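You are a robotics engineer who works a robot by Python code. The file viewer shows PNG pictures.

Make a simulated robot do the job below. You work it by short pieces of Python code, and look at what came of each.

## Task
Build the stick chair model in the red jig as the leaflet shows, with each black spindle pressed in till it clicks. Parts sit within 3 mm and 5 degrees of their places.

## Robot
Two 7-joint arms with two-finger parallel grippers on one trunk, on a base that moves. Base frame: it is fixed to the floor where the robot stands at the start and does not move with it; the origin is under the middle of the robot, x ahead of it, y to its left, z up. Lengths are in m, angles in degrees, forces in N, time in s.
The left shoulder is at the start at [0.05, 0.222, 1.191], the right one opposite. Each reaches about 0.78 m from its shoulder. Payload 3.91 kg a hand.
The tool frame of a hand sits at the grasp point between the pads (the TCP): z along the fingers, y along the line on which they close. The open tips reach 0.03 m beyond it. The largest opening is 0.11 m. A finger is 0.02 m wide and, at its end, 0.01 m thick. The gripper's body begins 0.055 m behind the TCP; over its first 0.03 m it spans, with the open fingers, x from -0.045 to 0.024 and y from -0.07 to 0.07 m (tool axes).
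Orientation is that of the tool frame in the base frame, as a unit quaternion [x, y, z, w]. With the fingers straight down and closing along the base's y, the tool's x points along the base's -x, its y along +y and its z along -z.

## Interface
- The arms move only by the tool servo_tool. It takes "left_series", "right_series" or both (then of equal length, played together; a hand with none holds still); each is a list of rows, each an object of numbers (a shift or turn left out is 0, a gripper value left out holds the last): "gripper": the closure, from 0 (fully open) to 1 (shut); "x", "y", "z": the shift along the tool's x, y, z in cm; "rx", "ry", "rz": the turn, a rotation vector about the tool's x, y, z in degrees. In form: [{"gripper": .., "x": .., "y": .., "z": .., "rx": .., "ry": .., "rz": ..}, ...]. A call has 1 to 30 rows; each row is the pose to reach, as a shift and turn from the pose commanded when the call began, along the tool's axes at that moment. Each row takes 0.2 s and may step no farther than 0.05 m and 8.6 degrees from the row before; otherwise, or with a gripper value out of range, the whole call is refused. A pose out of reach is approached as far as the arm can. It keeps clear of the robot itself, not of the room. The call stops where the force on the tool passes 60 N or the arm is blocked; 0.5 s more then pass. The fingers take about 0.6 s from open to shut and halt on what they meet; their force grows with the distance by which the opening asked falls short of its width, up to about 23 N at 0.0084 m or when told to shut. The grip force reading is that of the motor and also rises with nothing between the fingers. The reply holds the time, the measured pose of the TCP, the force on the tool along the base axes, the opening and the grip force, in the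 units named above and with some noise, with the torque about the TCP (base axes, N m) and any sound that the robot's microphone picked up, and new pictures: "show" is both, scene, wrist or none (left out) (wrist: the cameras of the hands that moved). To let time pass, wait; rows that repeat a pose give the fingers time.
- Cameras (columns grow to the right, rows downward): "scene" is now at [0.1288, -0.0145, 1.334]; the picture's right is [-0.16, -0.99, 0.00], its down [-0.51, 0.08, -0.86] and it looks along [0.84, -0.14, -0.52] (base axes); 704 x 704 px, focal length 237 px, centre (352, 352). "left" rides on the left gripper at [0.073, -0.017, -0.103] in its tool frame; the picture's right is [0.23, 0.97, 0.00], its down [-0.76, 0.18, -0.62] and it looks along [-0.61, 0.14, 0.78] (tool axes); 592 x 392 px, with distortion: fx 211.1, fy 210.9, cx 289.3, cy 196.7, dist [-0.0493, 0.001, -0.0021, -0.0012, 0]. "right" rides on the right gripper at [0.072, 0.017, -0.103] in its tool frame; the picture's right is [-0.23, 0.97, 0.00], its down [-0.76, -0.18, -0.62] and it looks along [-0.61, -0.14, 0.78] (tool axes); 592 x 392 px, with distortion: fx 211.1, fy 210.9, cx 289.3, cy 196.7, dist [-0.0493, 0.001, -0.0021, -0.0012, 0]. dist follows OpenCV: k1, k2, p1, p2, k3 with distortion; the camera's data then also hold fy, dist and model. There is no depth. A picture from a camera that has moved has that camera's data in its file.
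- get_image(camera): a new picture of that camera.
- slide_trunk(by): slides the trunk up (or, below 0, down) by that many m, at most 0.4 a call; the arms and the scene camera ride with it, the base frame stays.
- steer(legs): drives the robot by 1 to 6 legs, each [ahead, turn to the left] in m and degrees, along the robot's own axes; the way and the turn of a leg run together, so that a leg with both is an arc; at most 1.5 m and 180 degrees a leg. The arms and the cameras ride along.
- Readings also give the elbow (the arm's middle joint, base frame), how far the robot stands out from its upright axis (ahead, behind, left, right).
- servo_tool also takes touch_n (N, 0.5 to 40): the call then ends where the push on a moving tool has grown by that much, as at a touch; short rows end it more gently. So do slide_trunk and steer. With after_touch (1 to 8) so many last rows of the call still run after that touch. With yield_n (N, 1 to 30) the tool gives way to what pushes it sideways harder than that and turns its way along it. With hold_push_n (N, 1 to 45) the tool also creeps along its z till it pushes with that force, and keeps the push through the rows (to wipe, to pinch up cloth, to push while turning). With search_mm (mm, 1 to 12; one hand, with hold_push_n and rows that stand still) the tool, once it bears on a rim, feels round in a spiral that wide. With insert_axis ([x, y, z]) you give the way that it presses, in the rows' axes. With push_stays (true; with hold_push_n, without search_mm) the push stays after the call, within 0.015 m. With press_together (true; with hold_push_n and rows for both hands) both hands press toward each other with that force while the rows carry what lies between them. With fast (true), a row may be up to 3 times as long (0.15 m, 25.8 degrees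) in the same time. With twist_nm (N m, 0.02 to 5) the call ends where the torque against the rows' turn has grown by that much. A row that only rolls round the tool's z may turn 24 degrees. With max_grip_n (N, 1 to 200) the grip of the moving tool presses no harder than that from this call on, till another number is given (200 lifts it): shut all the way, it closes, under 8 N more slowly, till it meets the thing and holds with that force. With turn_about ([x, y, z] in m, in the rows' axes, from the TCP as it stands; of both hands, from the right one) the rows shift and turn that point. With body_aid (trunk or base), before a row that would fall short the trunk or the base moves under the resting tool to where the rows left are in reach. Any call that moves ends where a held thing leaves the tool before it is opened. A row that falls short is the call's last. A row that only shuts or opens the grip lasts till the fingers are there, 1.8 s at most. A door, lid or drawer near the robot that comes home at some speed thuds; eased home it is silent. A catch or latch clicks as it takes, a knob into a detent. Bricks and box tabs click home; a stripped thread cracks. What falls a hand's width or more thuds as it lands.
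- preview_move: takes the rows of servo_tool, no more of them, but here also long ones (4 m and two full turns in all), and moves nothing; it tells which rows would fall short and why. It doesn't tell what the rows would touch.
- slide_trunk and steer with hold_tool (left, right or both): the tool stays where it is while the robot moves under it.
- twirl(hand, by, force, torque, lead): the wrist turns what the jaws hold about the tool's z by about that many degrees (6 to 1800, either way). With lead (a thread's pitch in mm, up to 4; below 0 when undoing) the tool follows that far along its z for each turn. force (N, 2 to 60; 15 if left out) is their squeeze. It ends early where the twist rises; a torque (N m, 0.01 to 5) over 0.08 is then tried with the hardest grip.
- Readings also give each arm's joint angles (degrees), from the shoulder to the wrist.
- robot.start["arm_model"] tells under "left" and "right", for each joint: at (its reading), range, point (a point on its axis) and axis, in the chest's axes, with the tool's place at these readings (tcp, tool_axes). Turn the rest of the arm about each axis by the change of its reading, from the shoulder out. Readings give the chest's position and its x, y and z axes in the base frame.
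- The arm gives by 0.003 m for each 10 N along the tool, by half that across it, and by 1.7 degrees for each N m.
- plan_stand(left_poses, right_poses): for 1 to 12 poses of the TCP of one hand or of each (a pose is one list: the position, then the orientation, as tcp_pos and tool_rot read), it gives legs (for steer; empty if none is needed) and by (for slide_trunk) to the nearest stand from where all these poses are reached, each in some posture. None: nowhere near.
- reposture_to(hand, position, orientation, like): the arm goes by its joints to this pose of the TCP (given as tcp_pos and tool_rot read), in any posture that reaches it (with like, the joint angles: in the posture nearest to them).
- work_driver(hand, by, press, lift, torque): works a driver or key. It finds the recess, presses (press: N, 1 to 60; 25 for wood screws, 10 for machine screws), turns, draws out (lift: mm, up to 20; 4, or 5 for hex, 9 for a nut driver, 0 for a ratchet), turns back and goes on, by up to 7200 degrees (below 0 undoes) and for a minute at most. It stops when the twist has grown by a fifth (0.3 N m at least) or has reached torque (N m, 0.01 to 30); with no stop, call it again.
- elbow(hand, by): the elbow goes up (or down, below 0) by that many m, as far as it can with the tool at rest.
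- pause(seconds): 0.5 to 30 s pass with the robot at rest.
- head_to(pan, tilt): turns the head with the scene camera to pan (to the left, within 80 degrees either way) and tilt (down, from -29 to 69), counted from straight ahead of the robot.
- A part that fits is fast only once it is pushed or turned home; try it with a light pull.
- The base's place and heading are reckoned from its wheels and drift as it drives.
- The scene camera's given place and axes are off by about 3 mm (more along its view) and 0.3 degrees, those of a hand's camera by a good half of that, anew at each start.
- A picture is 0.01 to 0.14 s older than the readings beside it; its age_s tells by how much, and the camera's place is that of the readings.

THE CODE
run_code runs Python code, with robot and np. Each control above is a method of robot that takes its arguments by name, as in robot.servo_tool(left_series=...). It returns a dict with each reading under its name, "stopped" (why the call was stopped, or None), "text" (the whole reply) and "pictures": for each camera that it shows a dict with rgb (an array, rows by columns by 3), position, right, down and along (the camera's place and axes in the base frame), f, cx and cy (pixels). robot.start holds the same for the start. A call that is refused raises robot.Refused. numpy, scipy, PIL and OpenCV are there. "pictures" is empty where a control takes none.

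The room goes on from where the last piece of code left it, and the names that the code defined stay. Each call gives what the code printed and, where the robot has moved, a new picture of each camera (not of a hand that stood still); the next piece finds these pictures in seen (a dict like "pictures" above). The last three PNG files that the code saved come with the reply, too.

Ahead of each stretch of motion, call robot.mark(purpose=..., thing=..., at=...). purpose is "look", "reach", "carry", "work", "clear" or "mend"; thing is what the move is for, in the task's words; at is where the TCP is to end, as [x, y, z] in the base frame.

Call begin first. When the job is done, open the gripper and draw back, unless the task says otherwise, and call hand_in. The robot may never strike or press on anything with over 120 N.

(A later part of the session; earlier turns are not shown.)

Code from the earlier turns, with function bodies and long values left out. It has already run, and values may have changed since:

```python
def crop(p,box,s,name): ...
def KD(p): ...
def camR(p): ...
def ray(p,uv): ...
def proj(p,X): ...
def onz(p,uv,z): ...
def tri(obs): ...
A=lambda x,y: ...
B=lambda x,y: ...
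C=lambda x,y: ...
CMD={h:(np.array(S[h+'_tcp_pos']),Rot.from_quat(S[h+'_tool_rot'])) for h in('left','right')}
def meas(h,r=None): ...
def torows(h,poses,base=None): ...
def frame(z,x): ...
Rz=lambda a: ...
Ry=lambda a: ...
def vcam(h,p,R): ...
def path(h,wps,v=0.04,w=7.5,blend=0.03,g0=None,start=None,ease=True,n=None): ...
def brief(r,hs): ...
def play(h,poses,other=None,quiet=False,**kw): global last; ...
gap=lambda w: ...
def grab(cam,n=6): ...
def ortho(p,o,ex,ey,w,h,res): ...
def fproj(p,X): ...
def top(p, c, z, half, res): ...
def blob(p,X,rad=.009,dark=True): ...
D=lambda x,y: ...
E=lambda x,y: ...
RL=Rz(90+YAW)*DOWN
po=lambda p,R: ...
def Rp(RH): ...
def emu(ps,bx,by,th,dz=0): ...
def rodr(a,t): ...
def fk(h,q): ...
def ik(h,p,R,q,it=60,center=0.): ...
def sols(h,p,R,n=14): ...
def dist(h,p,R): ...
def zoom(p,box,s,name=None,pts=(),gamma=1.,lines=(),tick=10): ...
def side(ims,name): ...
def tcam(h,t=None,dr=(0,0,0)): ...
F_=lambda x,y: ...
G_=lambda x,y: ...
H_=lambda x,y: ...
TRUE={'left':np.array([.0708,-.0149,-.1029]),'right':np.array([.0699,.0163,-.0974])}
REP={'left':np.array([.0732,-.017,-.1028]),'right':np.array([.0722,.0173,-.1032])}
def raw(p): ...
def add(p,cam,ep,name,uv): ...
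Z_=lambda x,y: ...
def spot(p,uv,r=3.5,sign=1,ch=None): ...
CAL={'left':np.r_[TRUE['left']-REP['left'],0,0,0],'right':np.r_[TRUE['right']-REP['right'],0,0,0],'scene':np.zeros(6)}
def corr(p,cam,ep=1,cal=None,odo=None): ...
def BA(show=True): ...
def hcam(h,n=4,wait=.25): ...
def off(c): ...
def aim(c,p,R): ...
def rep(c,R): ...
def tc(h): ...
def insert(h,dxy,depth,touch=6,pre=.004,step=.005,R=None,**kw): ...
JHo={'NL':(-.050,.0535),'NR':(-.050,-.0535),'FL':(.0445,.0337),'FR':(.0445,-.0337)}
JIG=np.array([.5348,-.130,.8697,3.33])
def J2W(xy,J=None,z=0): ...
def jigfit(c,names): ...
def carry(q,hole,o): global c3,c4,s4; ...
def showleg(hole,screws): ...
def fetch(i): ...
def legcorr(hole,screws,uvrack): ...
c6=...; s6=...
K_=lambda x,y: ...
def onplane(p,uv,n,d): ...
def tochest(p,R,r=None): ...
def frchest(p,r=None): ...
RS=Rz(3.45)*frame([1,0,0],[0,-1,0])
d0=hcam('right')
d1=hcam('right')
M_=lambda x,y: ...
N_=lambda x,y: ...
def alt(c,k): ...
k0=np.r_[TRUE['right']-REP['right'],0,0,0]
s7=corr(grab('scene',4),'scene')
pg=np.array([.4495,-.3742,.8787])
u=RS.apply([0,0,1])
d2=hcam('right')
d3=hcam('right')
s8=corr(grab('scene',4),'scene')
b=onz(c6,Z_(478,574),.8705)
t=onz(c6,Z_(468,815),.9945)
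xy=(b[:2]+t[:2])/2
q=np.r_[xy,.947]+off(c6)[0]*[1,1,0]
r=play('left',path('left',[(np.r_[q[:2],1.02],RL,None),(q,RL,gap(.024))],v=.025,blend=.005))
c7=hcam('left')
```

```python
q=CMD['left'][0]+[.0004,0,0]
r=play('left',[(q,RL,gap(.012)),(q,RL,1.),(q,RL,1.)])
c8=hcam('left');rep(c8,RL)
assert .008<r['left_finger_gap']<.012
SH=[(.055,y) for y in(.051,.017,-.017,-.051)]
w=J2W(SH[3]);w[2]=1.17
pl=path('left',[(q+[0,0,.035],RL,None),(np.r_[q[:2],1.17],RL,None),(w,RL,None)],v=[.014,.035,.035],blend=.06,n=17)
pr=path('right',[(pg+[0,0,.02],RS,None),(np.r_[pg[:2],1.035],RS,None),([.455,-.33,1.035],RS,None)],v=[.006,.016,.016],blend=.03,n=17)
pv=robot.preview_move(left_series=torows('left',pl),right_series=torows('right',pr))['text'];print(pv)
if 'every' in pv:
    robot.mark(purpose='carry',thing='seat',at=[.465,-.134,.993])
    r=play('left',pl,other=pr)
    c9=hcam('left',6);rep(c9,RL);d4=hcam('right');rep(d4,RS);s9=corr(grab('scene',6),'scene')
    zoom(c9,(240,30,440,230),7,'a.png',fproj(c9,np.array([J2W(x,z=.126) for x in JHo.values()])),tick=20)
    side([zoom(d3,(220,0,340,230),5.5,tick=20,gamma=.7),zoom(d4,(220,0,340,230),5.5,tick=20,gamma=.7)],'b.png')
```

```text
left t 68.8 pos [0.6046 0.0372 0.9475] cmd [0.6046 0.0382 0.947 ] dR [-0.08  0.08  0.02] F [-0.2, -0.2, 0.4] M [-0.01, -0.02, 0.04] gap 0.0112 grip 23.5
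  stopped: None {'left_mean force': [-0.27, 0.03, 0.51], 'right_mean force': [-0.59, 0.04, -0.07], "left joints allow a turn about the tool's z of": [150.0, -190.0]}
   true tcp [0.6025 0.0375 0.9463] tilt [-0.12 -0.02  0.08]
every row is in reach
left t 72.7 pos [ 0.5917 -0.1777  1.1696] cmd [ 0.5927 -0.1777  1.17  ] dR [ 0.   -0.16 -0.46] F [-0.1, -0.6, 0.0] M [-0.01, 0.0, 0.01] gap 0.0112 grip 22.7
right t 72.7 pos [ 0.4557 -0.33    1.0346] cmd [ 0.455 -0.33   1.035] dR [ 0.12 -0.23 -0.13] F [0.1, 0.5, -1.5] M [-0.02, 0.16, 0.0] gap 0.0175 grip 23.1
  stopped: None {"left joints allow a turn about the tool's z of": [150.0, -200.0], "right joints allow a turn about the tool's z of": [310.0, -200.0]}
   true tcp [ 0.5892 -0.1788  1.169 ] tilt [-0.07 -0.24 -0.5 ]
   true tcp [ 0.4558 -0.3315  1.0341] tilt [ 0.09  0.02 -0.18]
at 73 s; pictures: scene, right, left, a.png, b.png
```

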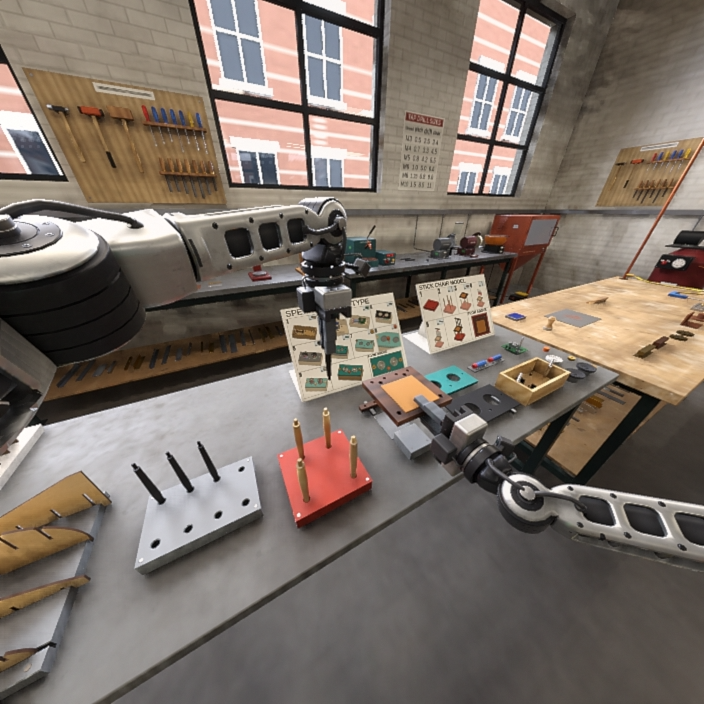

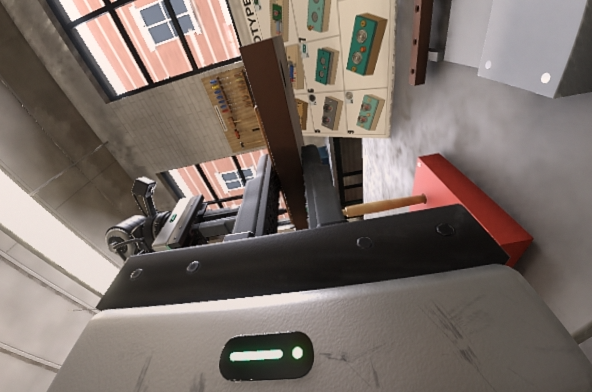

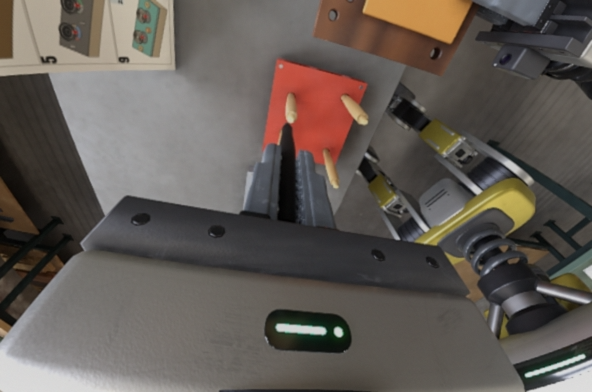

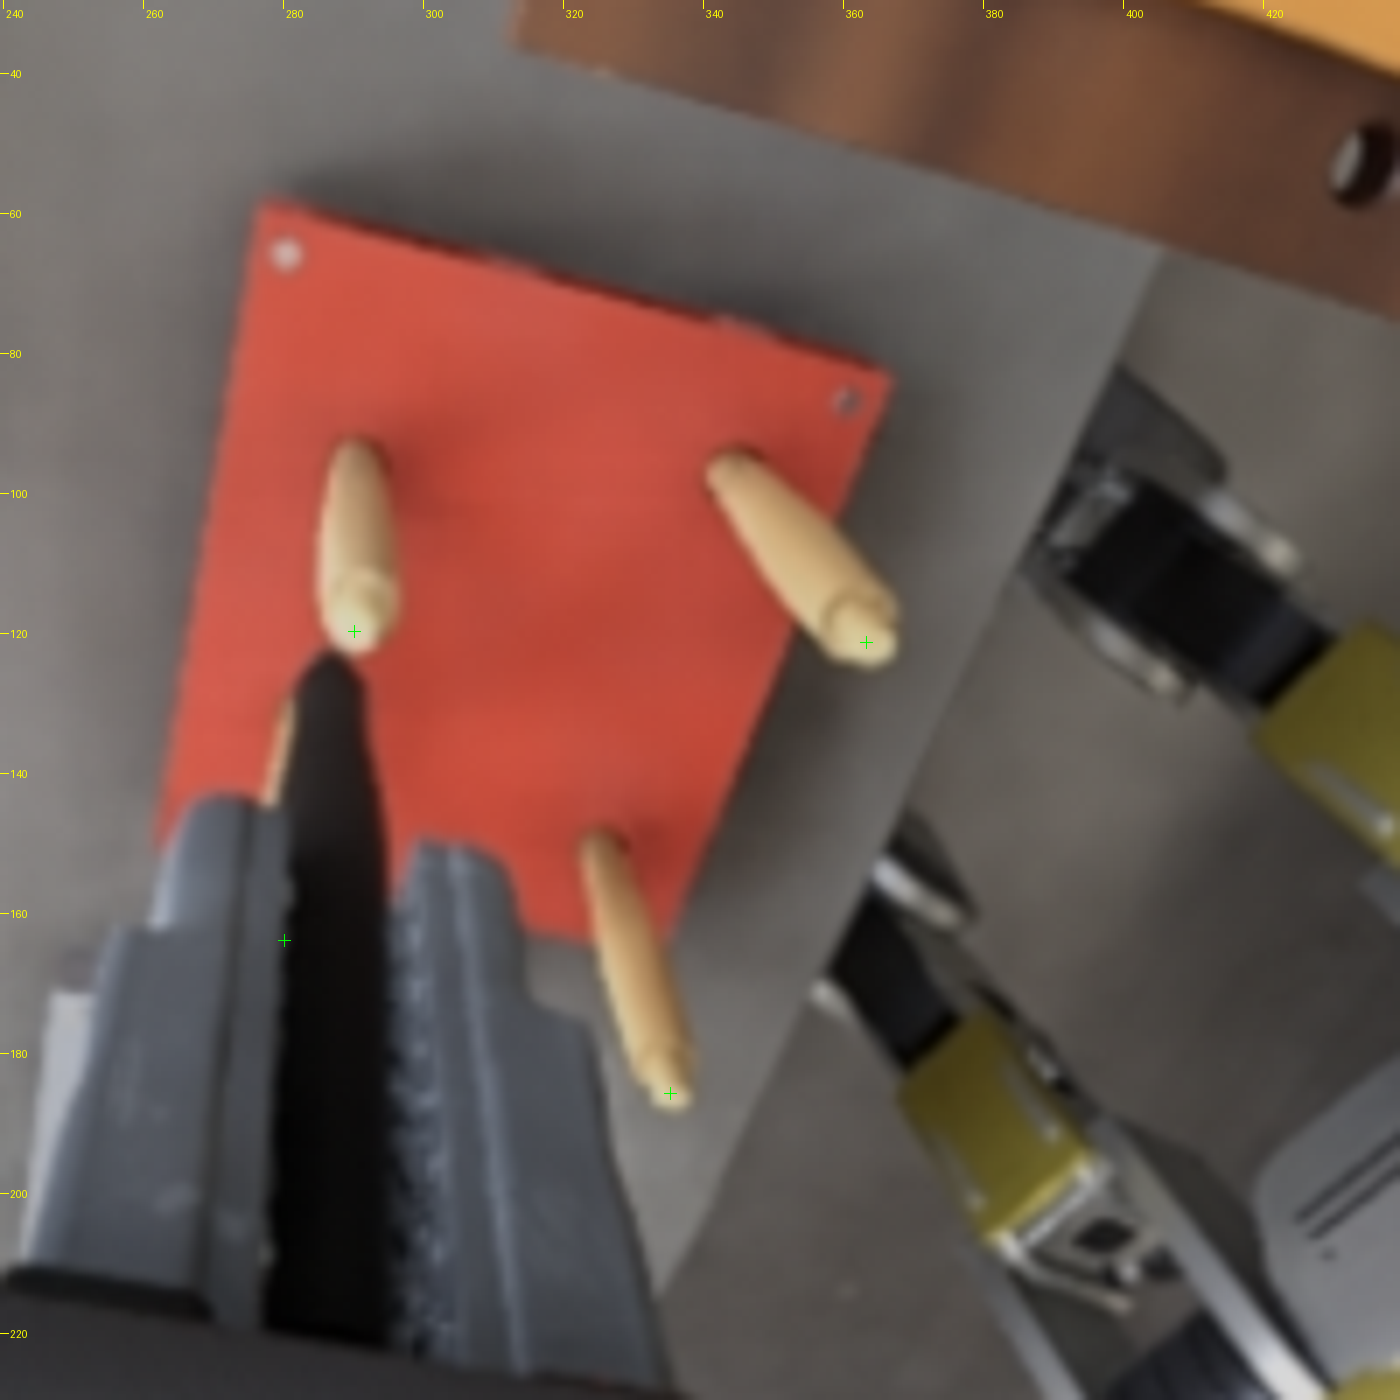

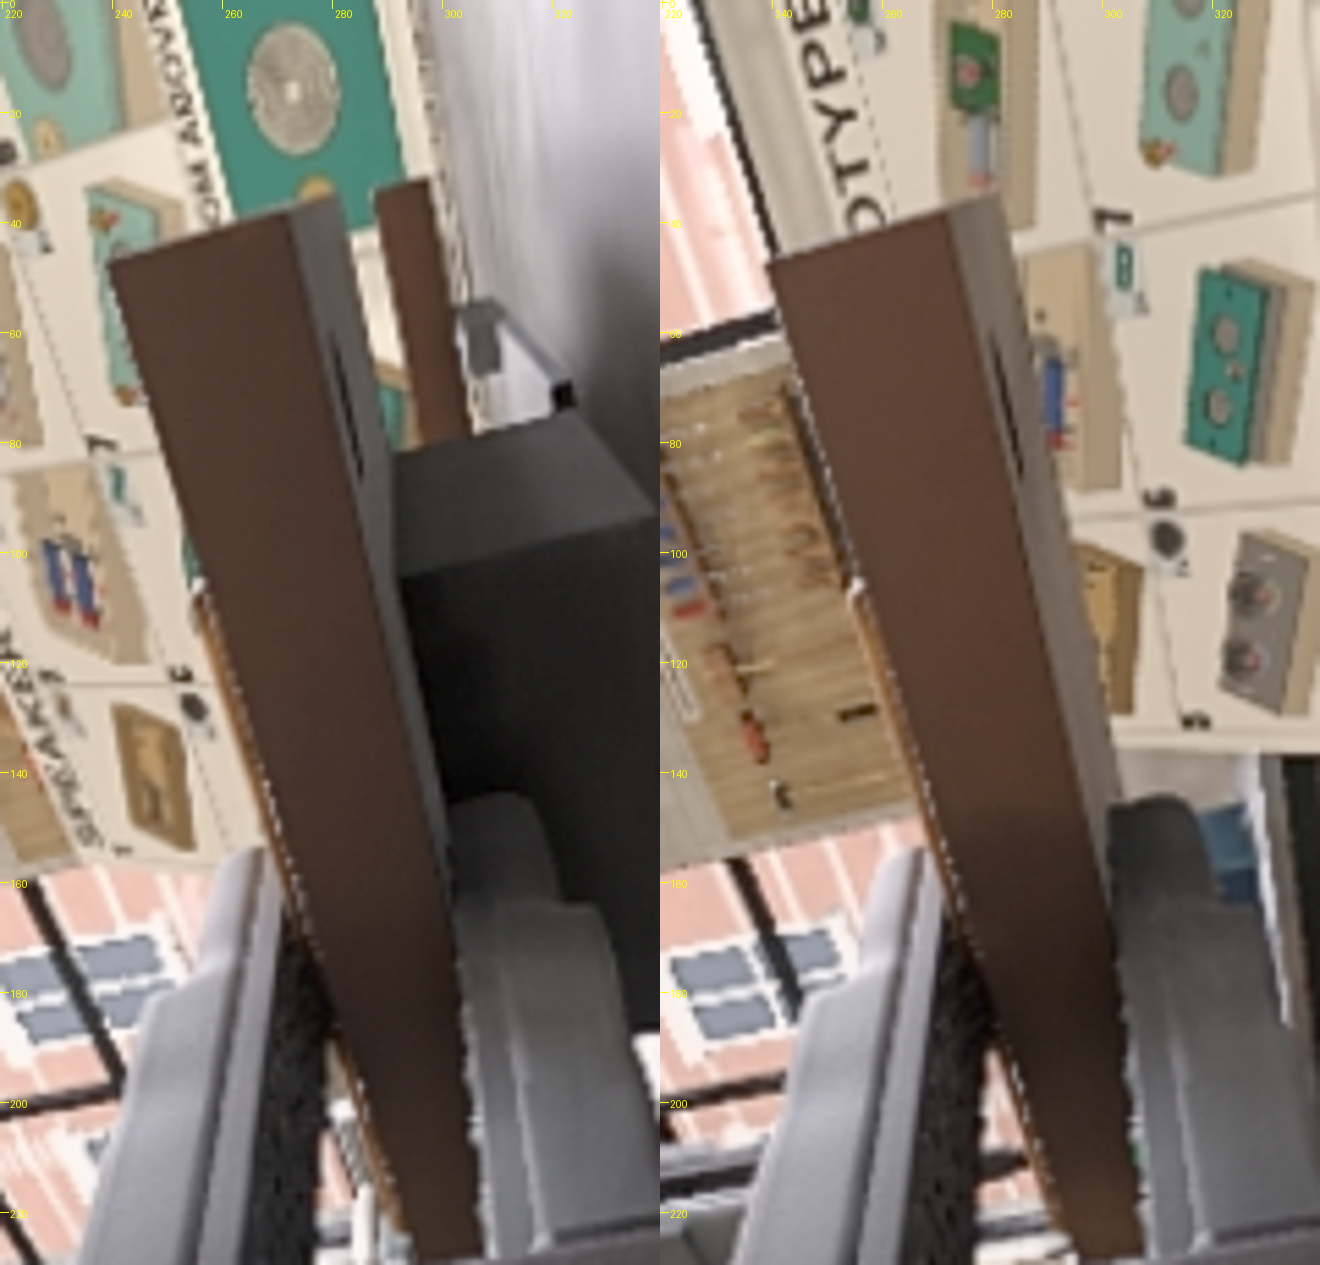

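```python
ph=np.array([.4650,-.1335,1.012])
ps=path('right',[(np.r_[ph[:2],1.035],RS,None),(ph,RS,None)],v=[.025,.008],blend=.015)
r=play('right',ps)
print(r['right_joint angles'],r['right_elbow'],r['left_tcp_pos'])
c10=hcam('left',6);rep(c10,RL);d5=hcam('right');rep(d5,RS);s10=corr(grab('scene',6),'scene')
zt=d5['tcp'][2]+.005-JIG[2]
Hs=np.array([J2W(x,z=zt) for x in list(JHo.values())+SH])
zoom(c10,(250,70,410,230),8,'a.png',fproj(c10,Hs),tick=20)
zoom(d5,(220,20,400,230),6,'b.png',fproj(d5,np.array([J2W(x,z=.126) for x in JHo.values()])),tick=20,gamma=.7)
zoom(s10,(265,380,385,480),11,'c.png',fproj(s10,Hs))
```

```text
right t 75.3 pos [ 0.4652 -0.1344  1.0117] cmd [ 0.465  -0.1335  1.012 ] dR [ 0.12 -0.23 -0.13] F [0.0, -0.4, -2.3] M [-0.01, 0.17, 0.03] gap 0.0175 grip 23.2
  stopped: None {"right joints allow a turn about the tool's z of": [140.0, -220.0]}
[21.9, 31.5, -74.8, 124.1, -56.4, -61.5, -8.9] [0.1444, -0.3995, 0.9882] [0.5918, -0.1776, 1.1695]
   true tcp [ 0.5893 -0.1789  1.169 ] tilt [-0.07 -0.26 -0.5 ]
   true tcp [ 0.4642 -0.1341  1.0109] tilt [ 0.16  0.04 -0.11]
at 75 s; pictures: scene, right, a.png, b.png, c.png
```

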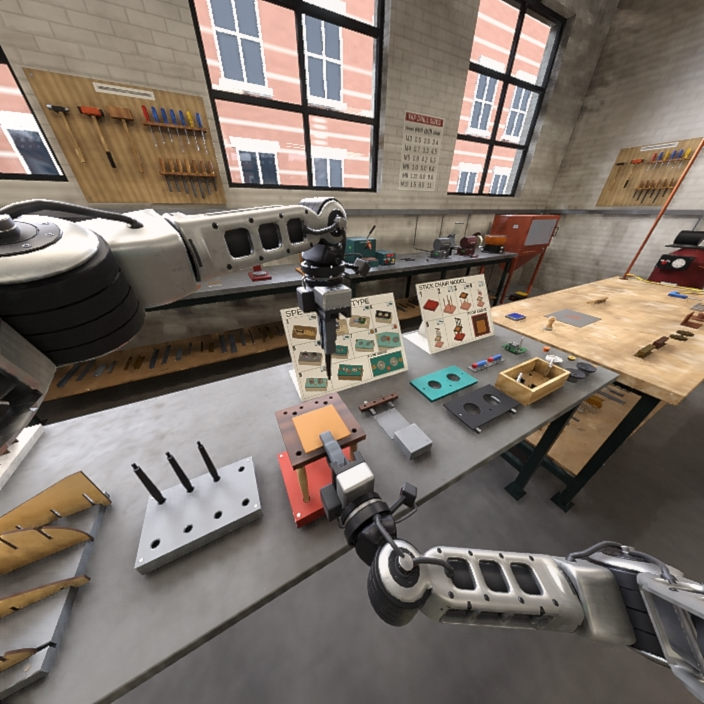

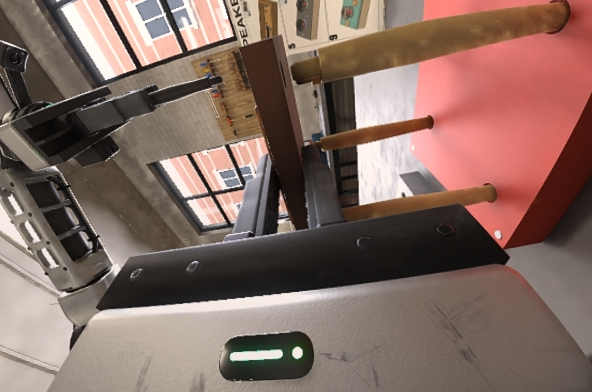

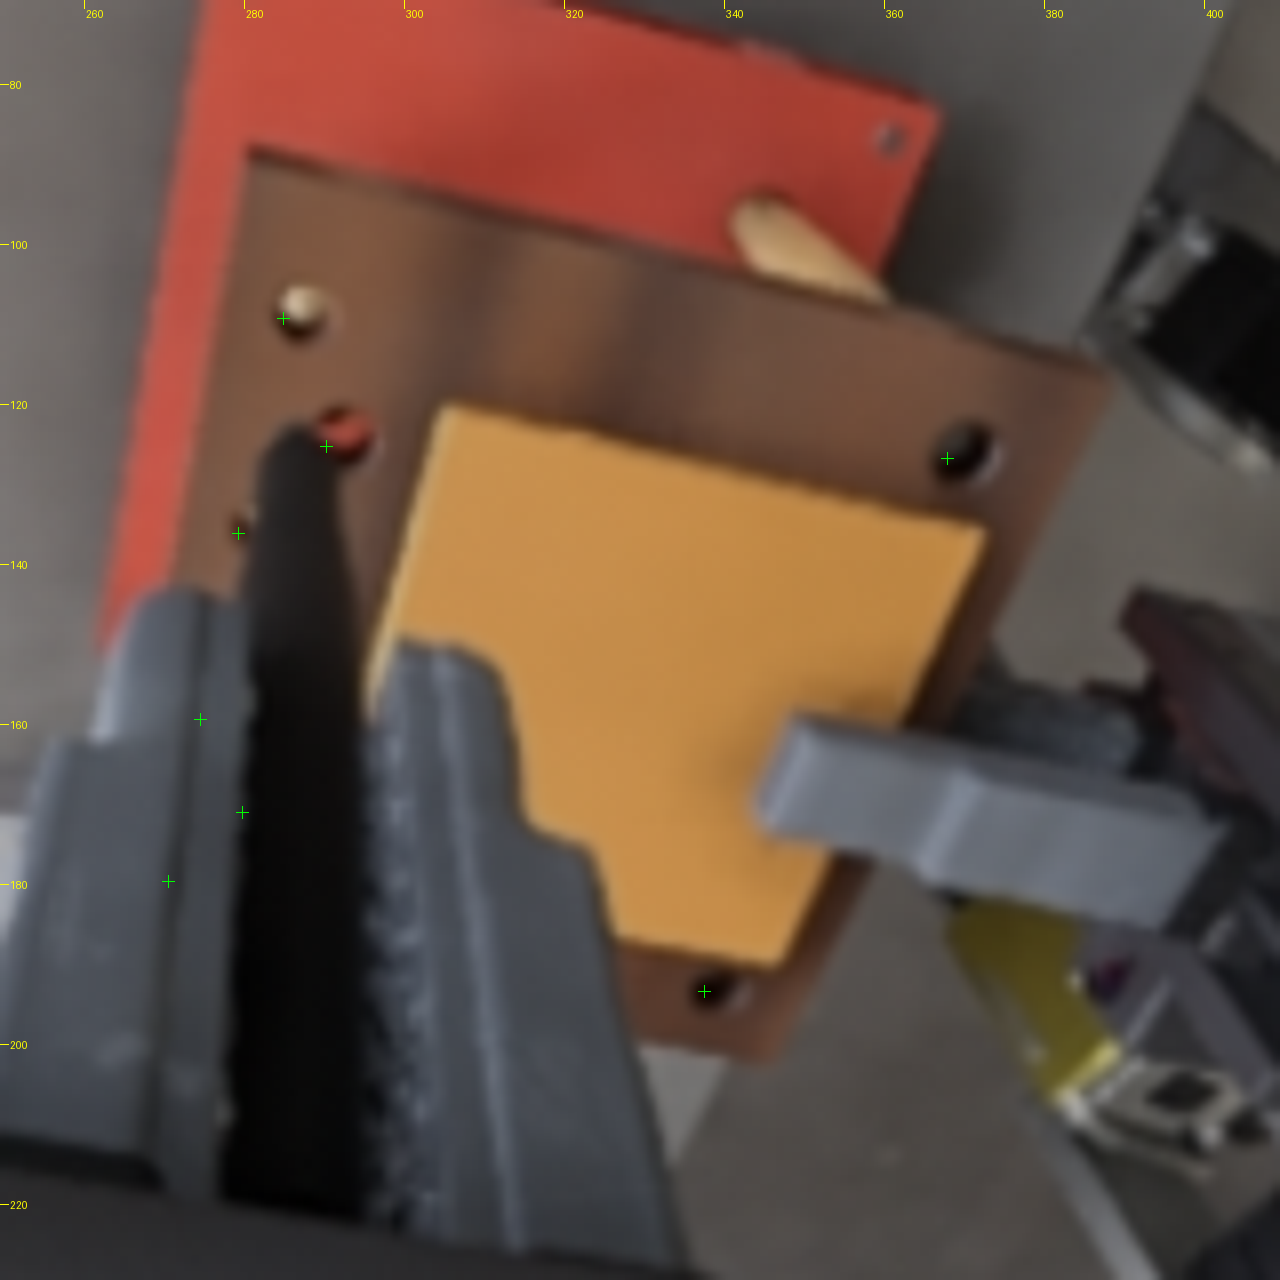

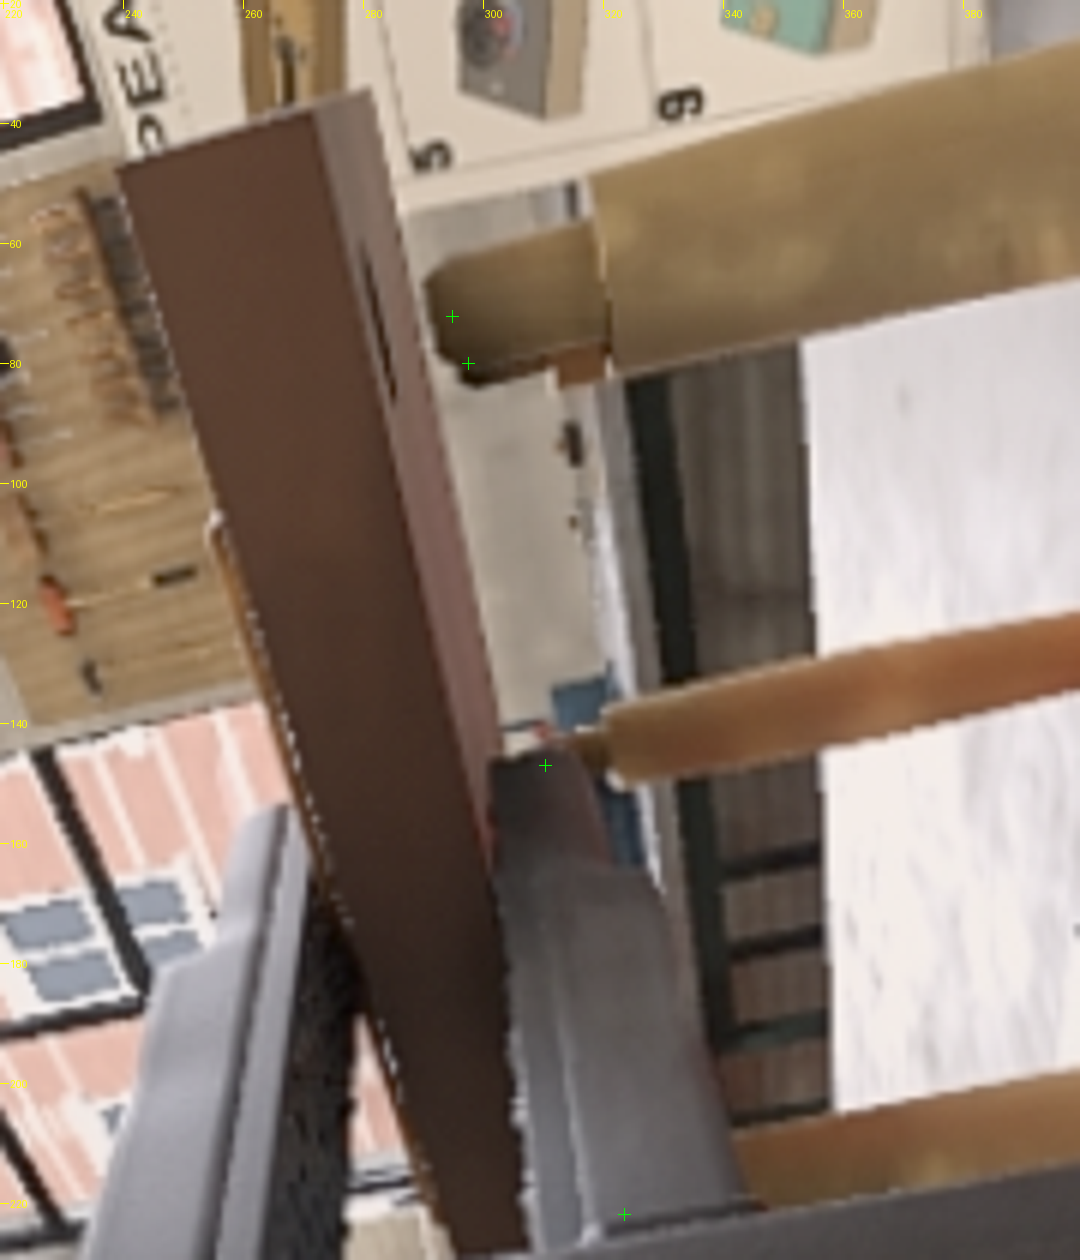

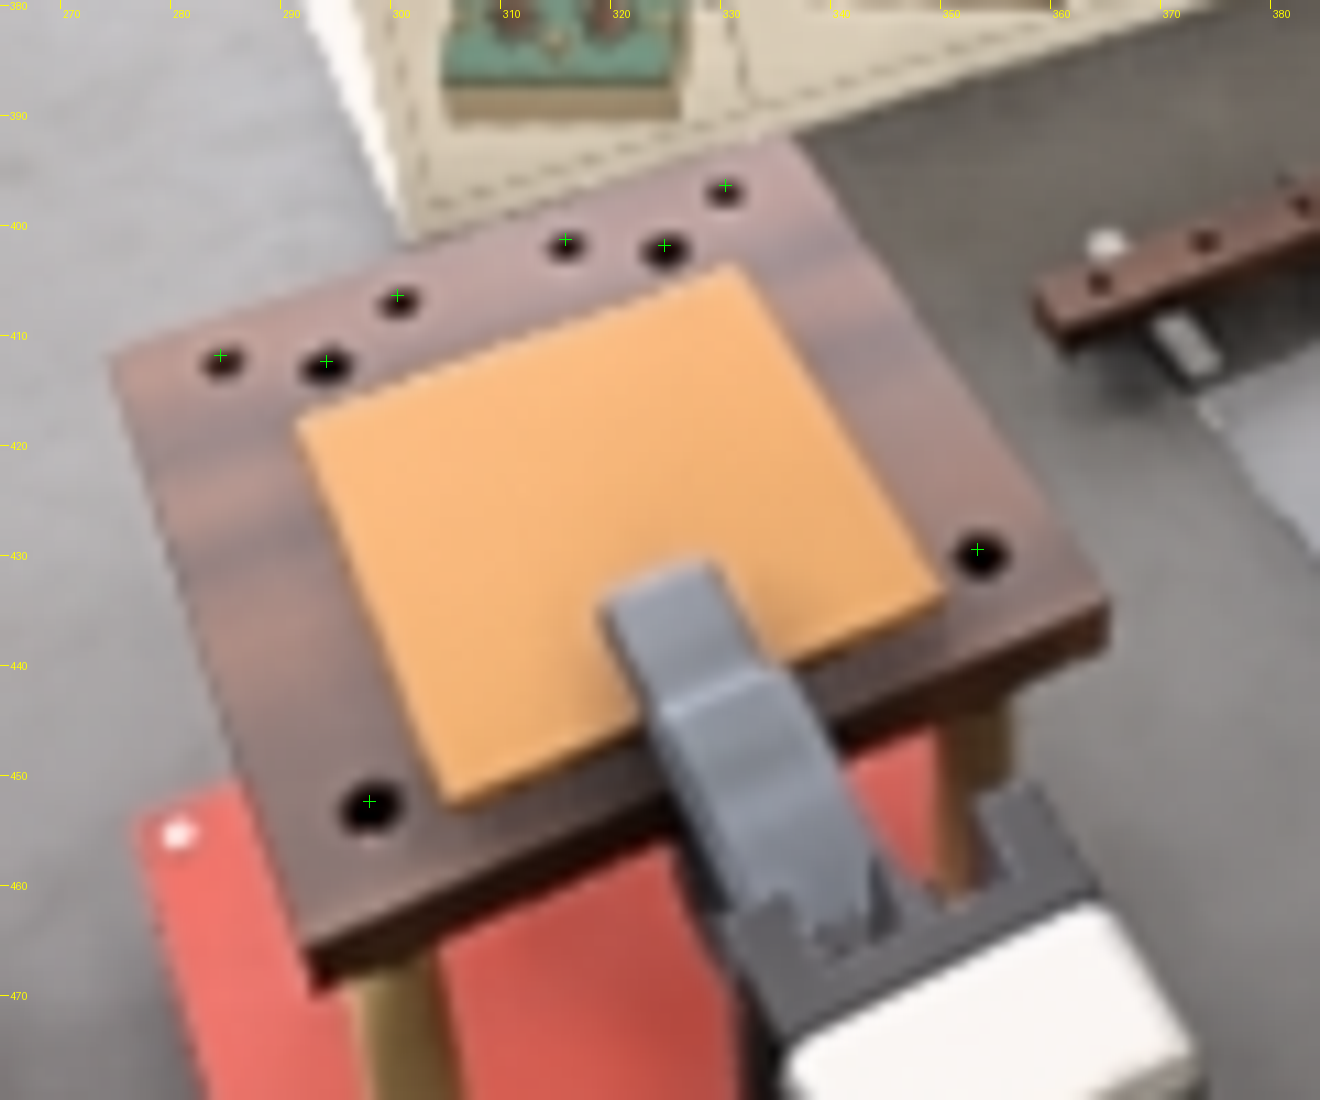

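```python
O_=lambda x,y:(240+x/7-.5,30+y/7-.5);P_=lambda x,y:(250+x/8-.5,70+y/8-.5);Q_=lambda x,y:(265+x/11-.5,380+y/11-.5);R_=lambda x,y:(270+x/10-.5,395+y/10-.5)
for n,tl,ts,hl,hs in[('FR',(356,629),(555,139),(344,436),(665,251)),('NR',(869,643),(833,418),(969,454),(981,556)),('NL',(671,1093),(293,649),(718,991),(372,807))]:
    T=tri([(c9,O_(*tl)),(s6,R_(*ts))]);H=tri([(c10,P_(*hl)),(s10,Q_(*hs))]);print(n,T[0],H[0],'shift',T[0]-H[0],T[1],H[1])
print(s6['position'],s9['position'],s10['position'])
for s_ in(s6,s9,s10): print(onz(s_,spot(s_,(280.7,455.3),3,1,[0,1,1]),.8697))
for n,ts,hs in[('FR',(555,139),(665,251)),('FL',(255,245),(327,367)),('NR',(833,418),(981,556)),('NL',(293,649),(372,807))]: print(n,onz(s6,R_(*ts),.9965)-onz(s10,Q_(*hs),1.016))
```

```text
FR [ 0.5815 -0.161   0.996 ] [ 0.5796 -0.1619  1.0151] shift [ 0.0019  0.0009 -0.0191] [array([-0.4,  0.5]), array([0.4, 0.1])] [array([-0.7,  0.8]), array([0.6, 0.1])]
NR [ 0.4882 -0.186   0.9967] [ 0.4858 -0.1871  1.0163] shift [ 0.0024  0.0011 -0.0196] [array([-0.4,  0.4]), array([0.3, 0. ])] [array([-0.7,  0.6]), array([0.6, 0. ])]
NL [ 0.4821 -0.0792  0.9961] [ 0.4798 -0.0801  1.0165] shift [ 0.0023  0.0009 -0.0205] [array([-0.3,  0.3]), array([0.4, 0.1])] [array([-0.3,  0.3]), array([0.3, 0.1])]
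[ 0.2094 -0.0578  1.373 ] [ 0.2096 -0.0577  1.373 ] [ 0.2095 -0.0578  1.3729]
[ 0.6022 -0.0487  0.8697]
[ 0.6022 -0.0491  0.8697]
[ 0.6022 -0.0488  0.8697]
FR [ 0.002   0.0004 -0.0195]
FL [ 0.0021  0.0004 -0.0195]
NR [ 0.0021  0.0008 -0.0195]
NL [ 0.0016  0.001  -0.0195]
at 75 s; pictures: none, as the robot has not moved
```

```python
r=insert('right',(.0021,.0008),.023,touch=6,pre=.002,step=.003)
d6=hcam('right');rep(d6,RS);c11=hcam('left');s11=corr(grab('scene',6),'scene')
zoom(d6,(220,20,400,230),6,'b.png',tick=20,gamma=.7)
Hs=np.array([J2W(x,z=d6['tcp'][2]+.005-JIG[2]) for x in list(JHo.values())+SH])
zoom(c11,(250,70,410,230),8,'a.png',fproj(c11,Hs),tick=20)
zoom(s11,(265,380,385,480),11,'c.png')
```

```text
right t 77.9 pos [ 0.4675 -0.1329  0.9933] cmd [ 0.4675 -0.1329  0.9933] dR [0. 0. 0.] F [-0.6, -0.1, 0.3] M [-0.05, 0.09, 0.0] gap 0.0175 grip 22.5
  stopped: stopped in row 9 (right hand): the force on the tool changed by as much as was asked; the commanded pose now lies on the row's line, as far along as the tool got {"right joints allow a turn about the tool's z of": [150.0, -220.0], 'stopped in row 9 (right hand)': "the force on the tool changed by as much as was asked; the commanded pose now lies on the row's line, as far along as the tool got"}
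   true tcp [ 0.4681 -0.1339  0.9927] tilt [-0.13 -0.3  -0.21]
at 78 s; pictures: scene, right, b.png, a.png, c.png
```

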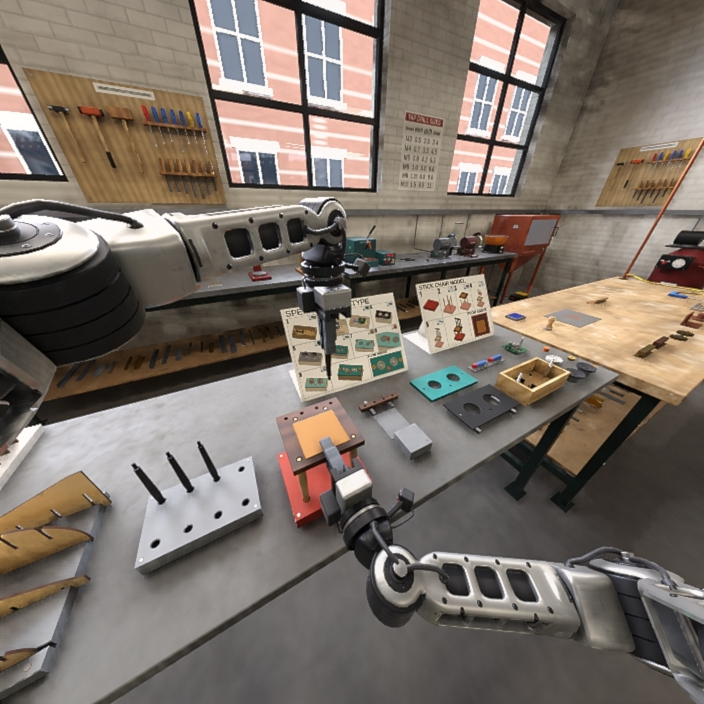

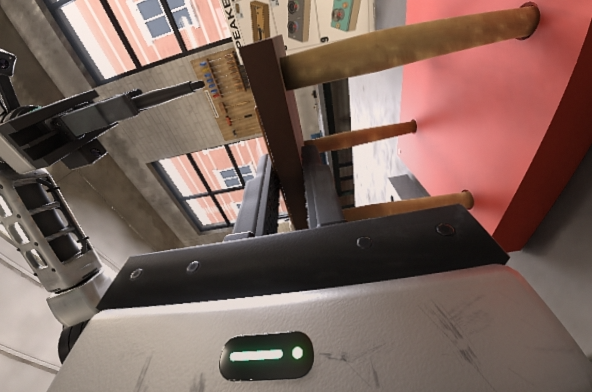

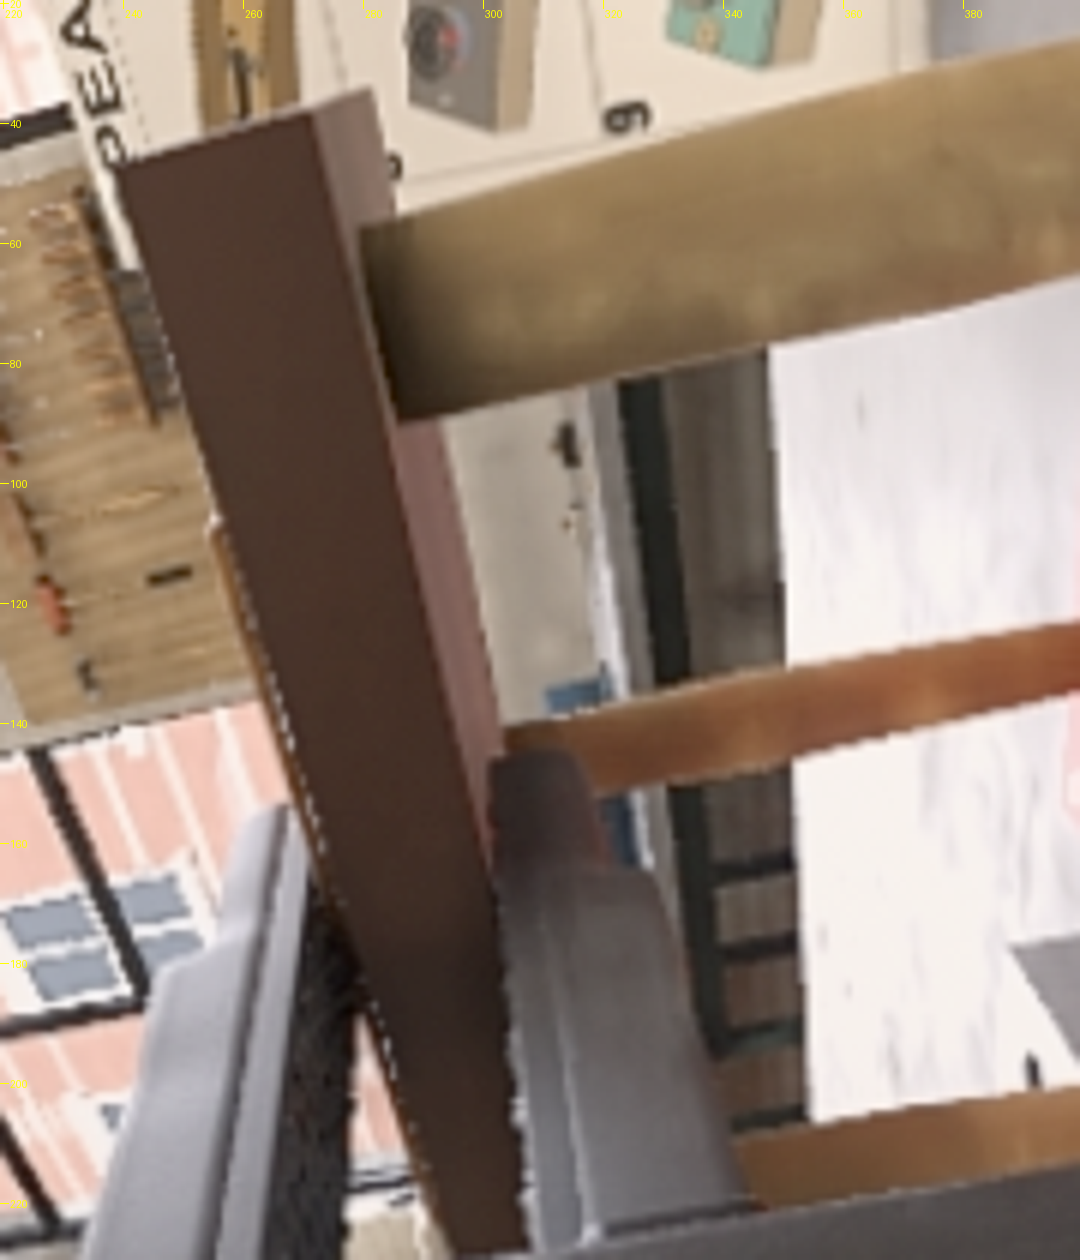

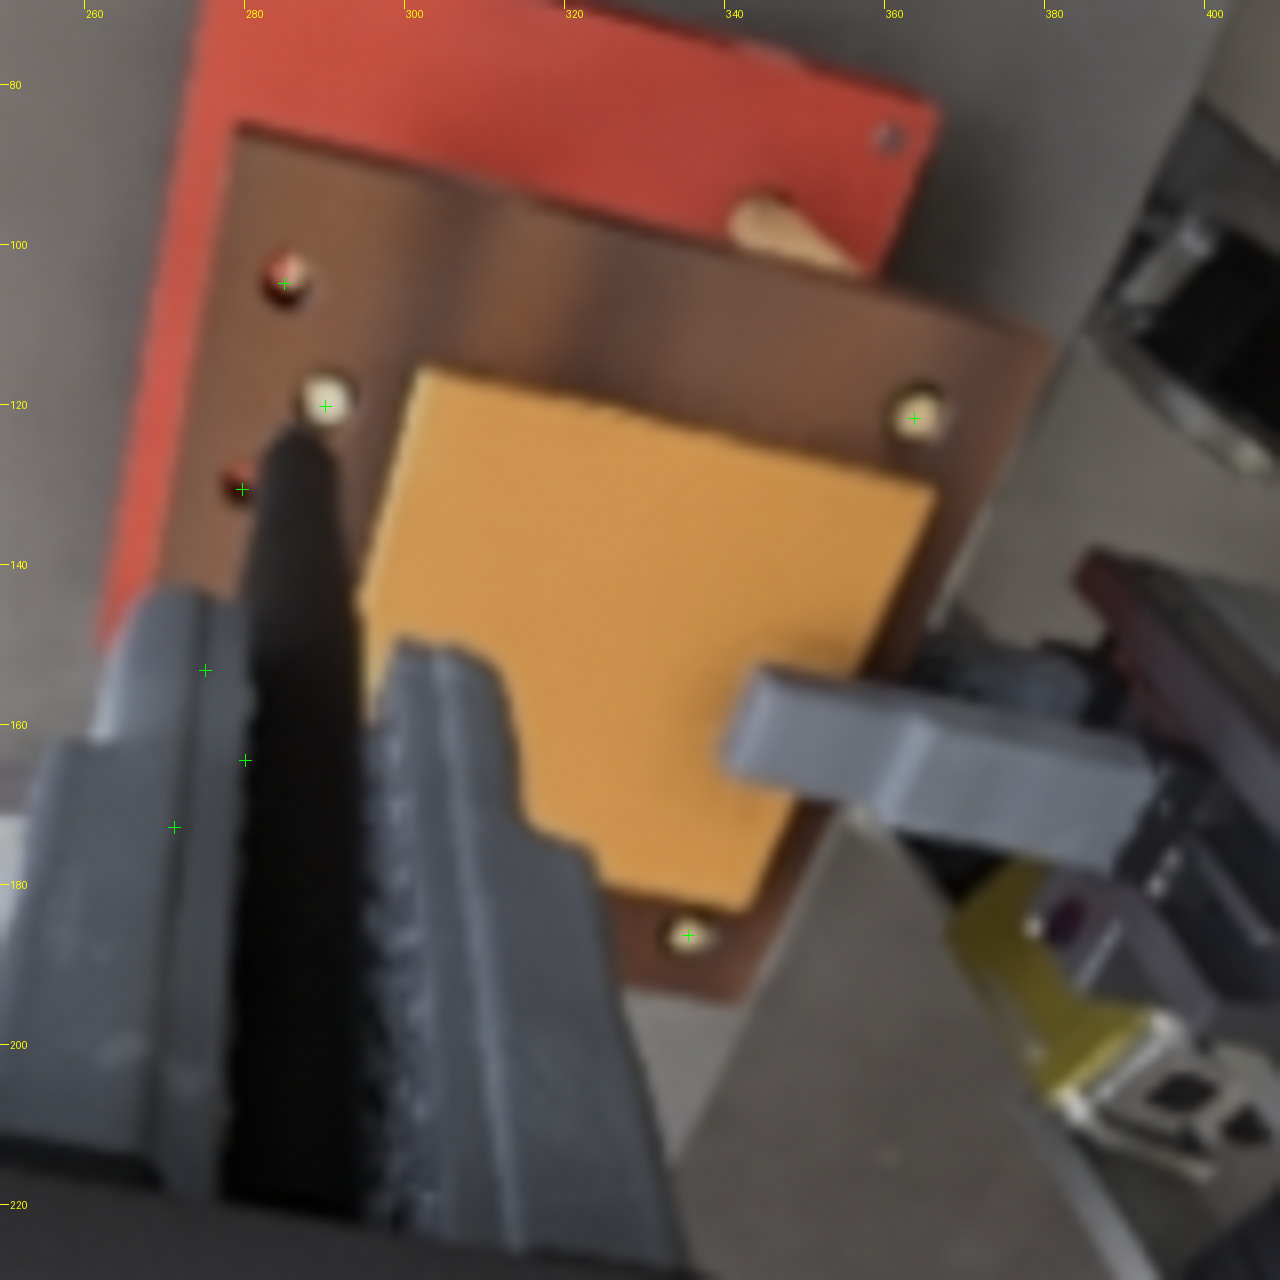

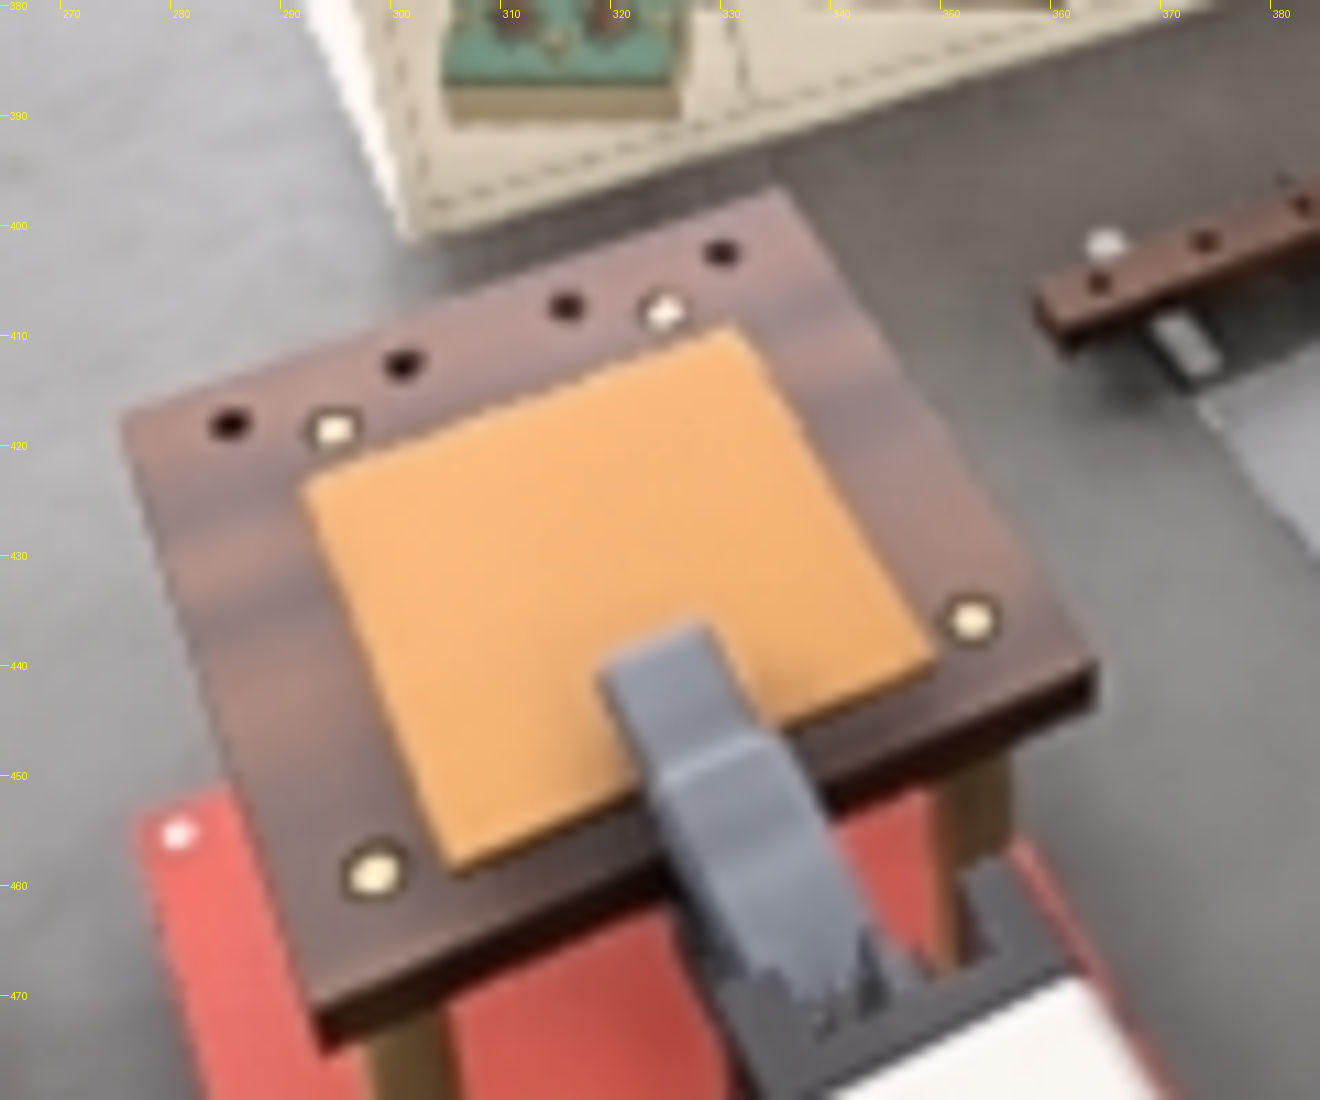

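```python
side([zoom(d6,(165,65,225,115),12,gamma=.7),zoom(s11,(310,360,350,410),12)],'a.png')
side([zoom(c8,(262,105,312,165),14,gamma=.6),zoom(c11,(262,105,312,165),14,gamma=.6)],'b.png')
for L in(.085,.09,.095):
    T=c11['tcp']+c11['R'].apply([0,0,L]);print(L,T,fproj(d6,T),fproj(s11,T),fproj(c11,T))
print(tri([(c11,P_(286,280)),(s11,Q_(721,253))]))
```

```text
0.085 [ 0.5896 -0.1789  1.0839] [[184.2008  87.716 ]] [[329.9749 372.1918]] [[287.2153 130.4924]]
0.09 [ 0.5896 -0.1789  1.0789] [[188.9051  86.3162]] [[330.0845 374.1387]] [[287.2315 128.4897]]
0.095 [ 0.5896 -0.1789  1.0739] [[193.6567  84.9098]] [[330.193 376.065]] [[287.247  126.5664]]
(array([ 0.593 , -0.1772,  0.9973]), [array([-0.6,  0.7]), array([0.5, 0.1])])
at 78 s; pictures: a.png, b.png
```

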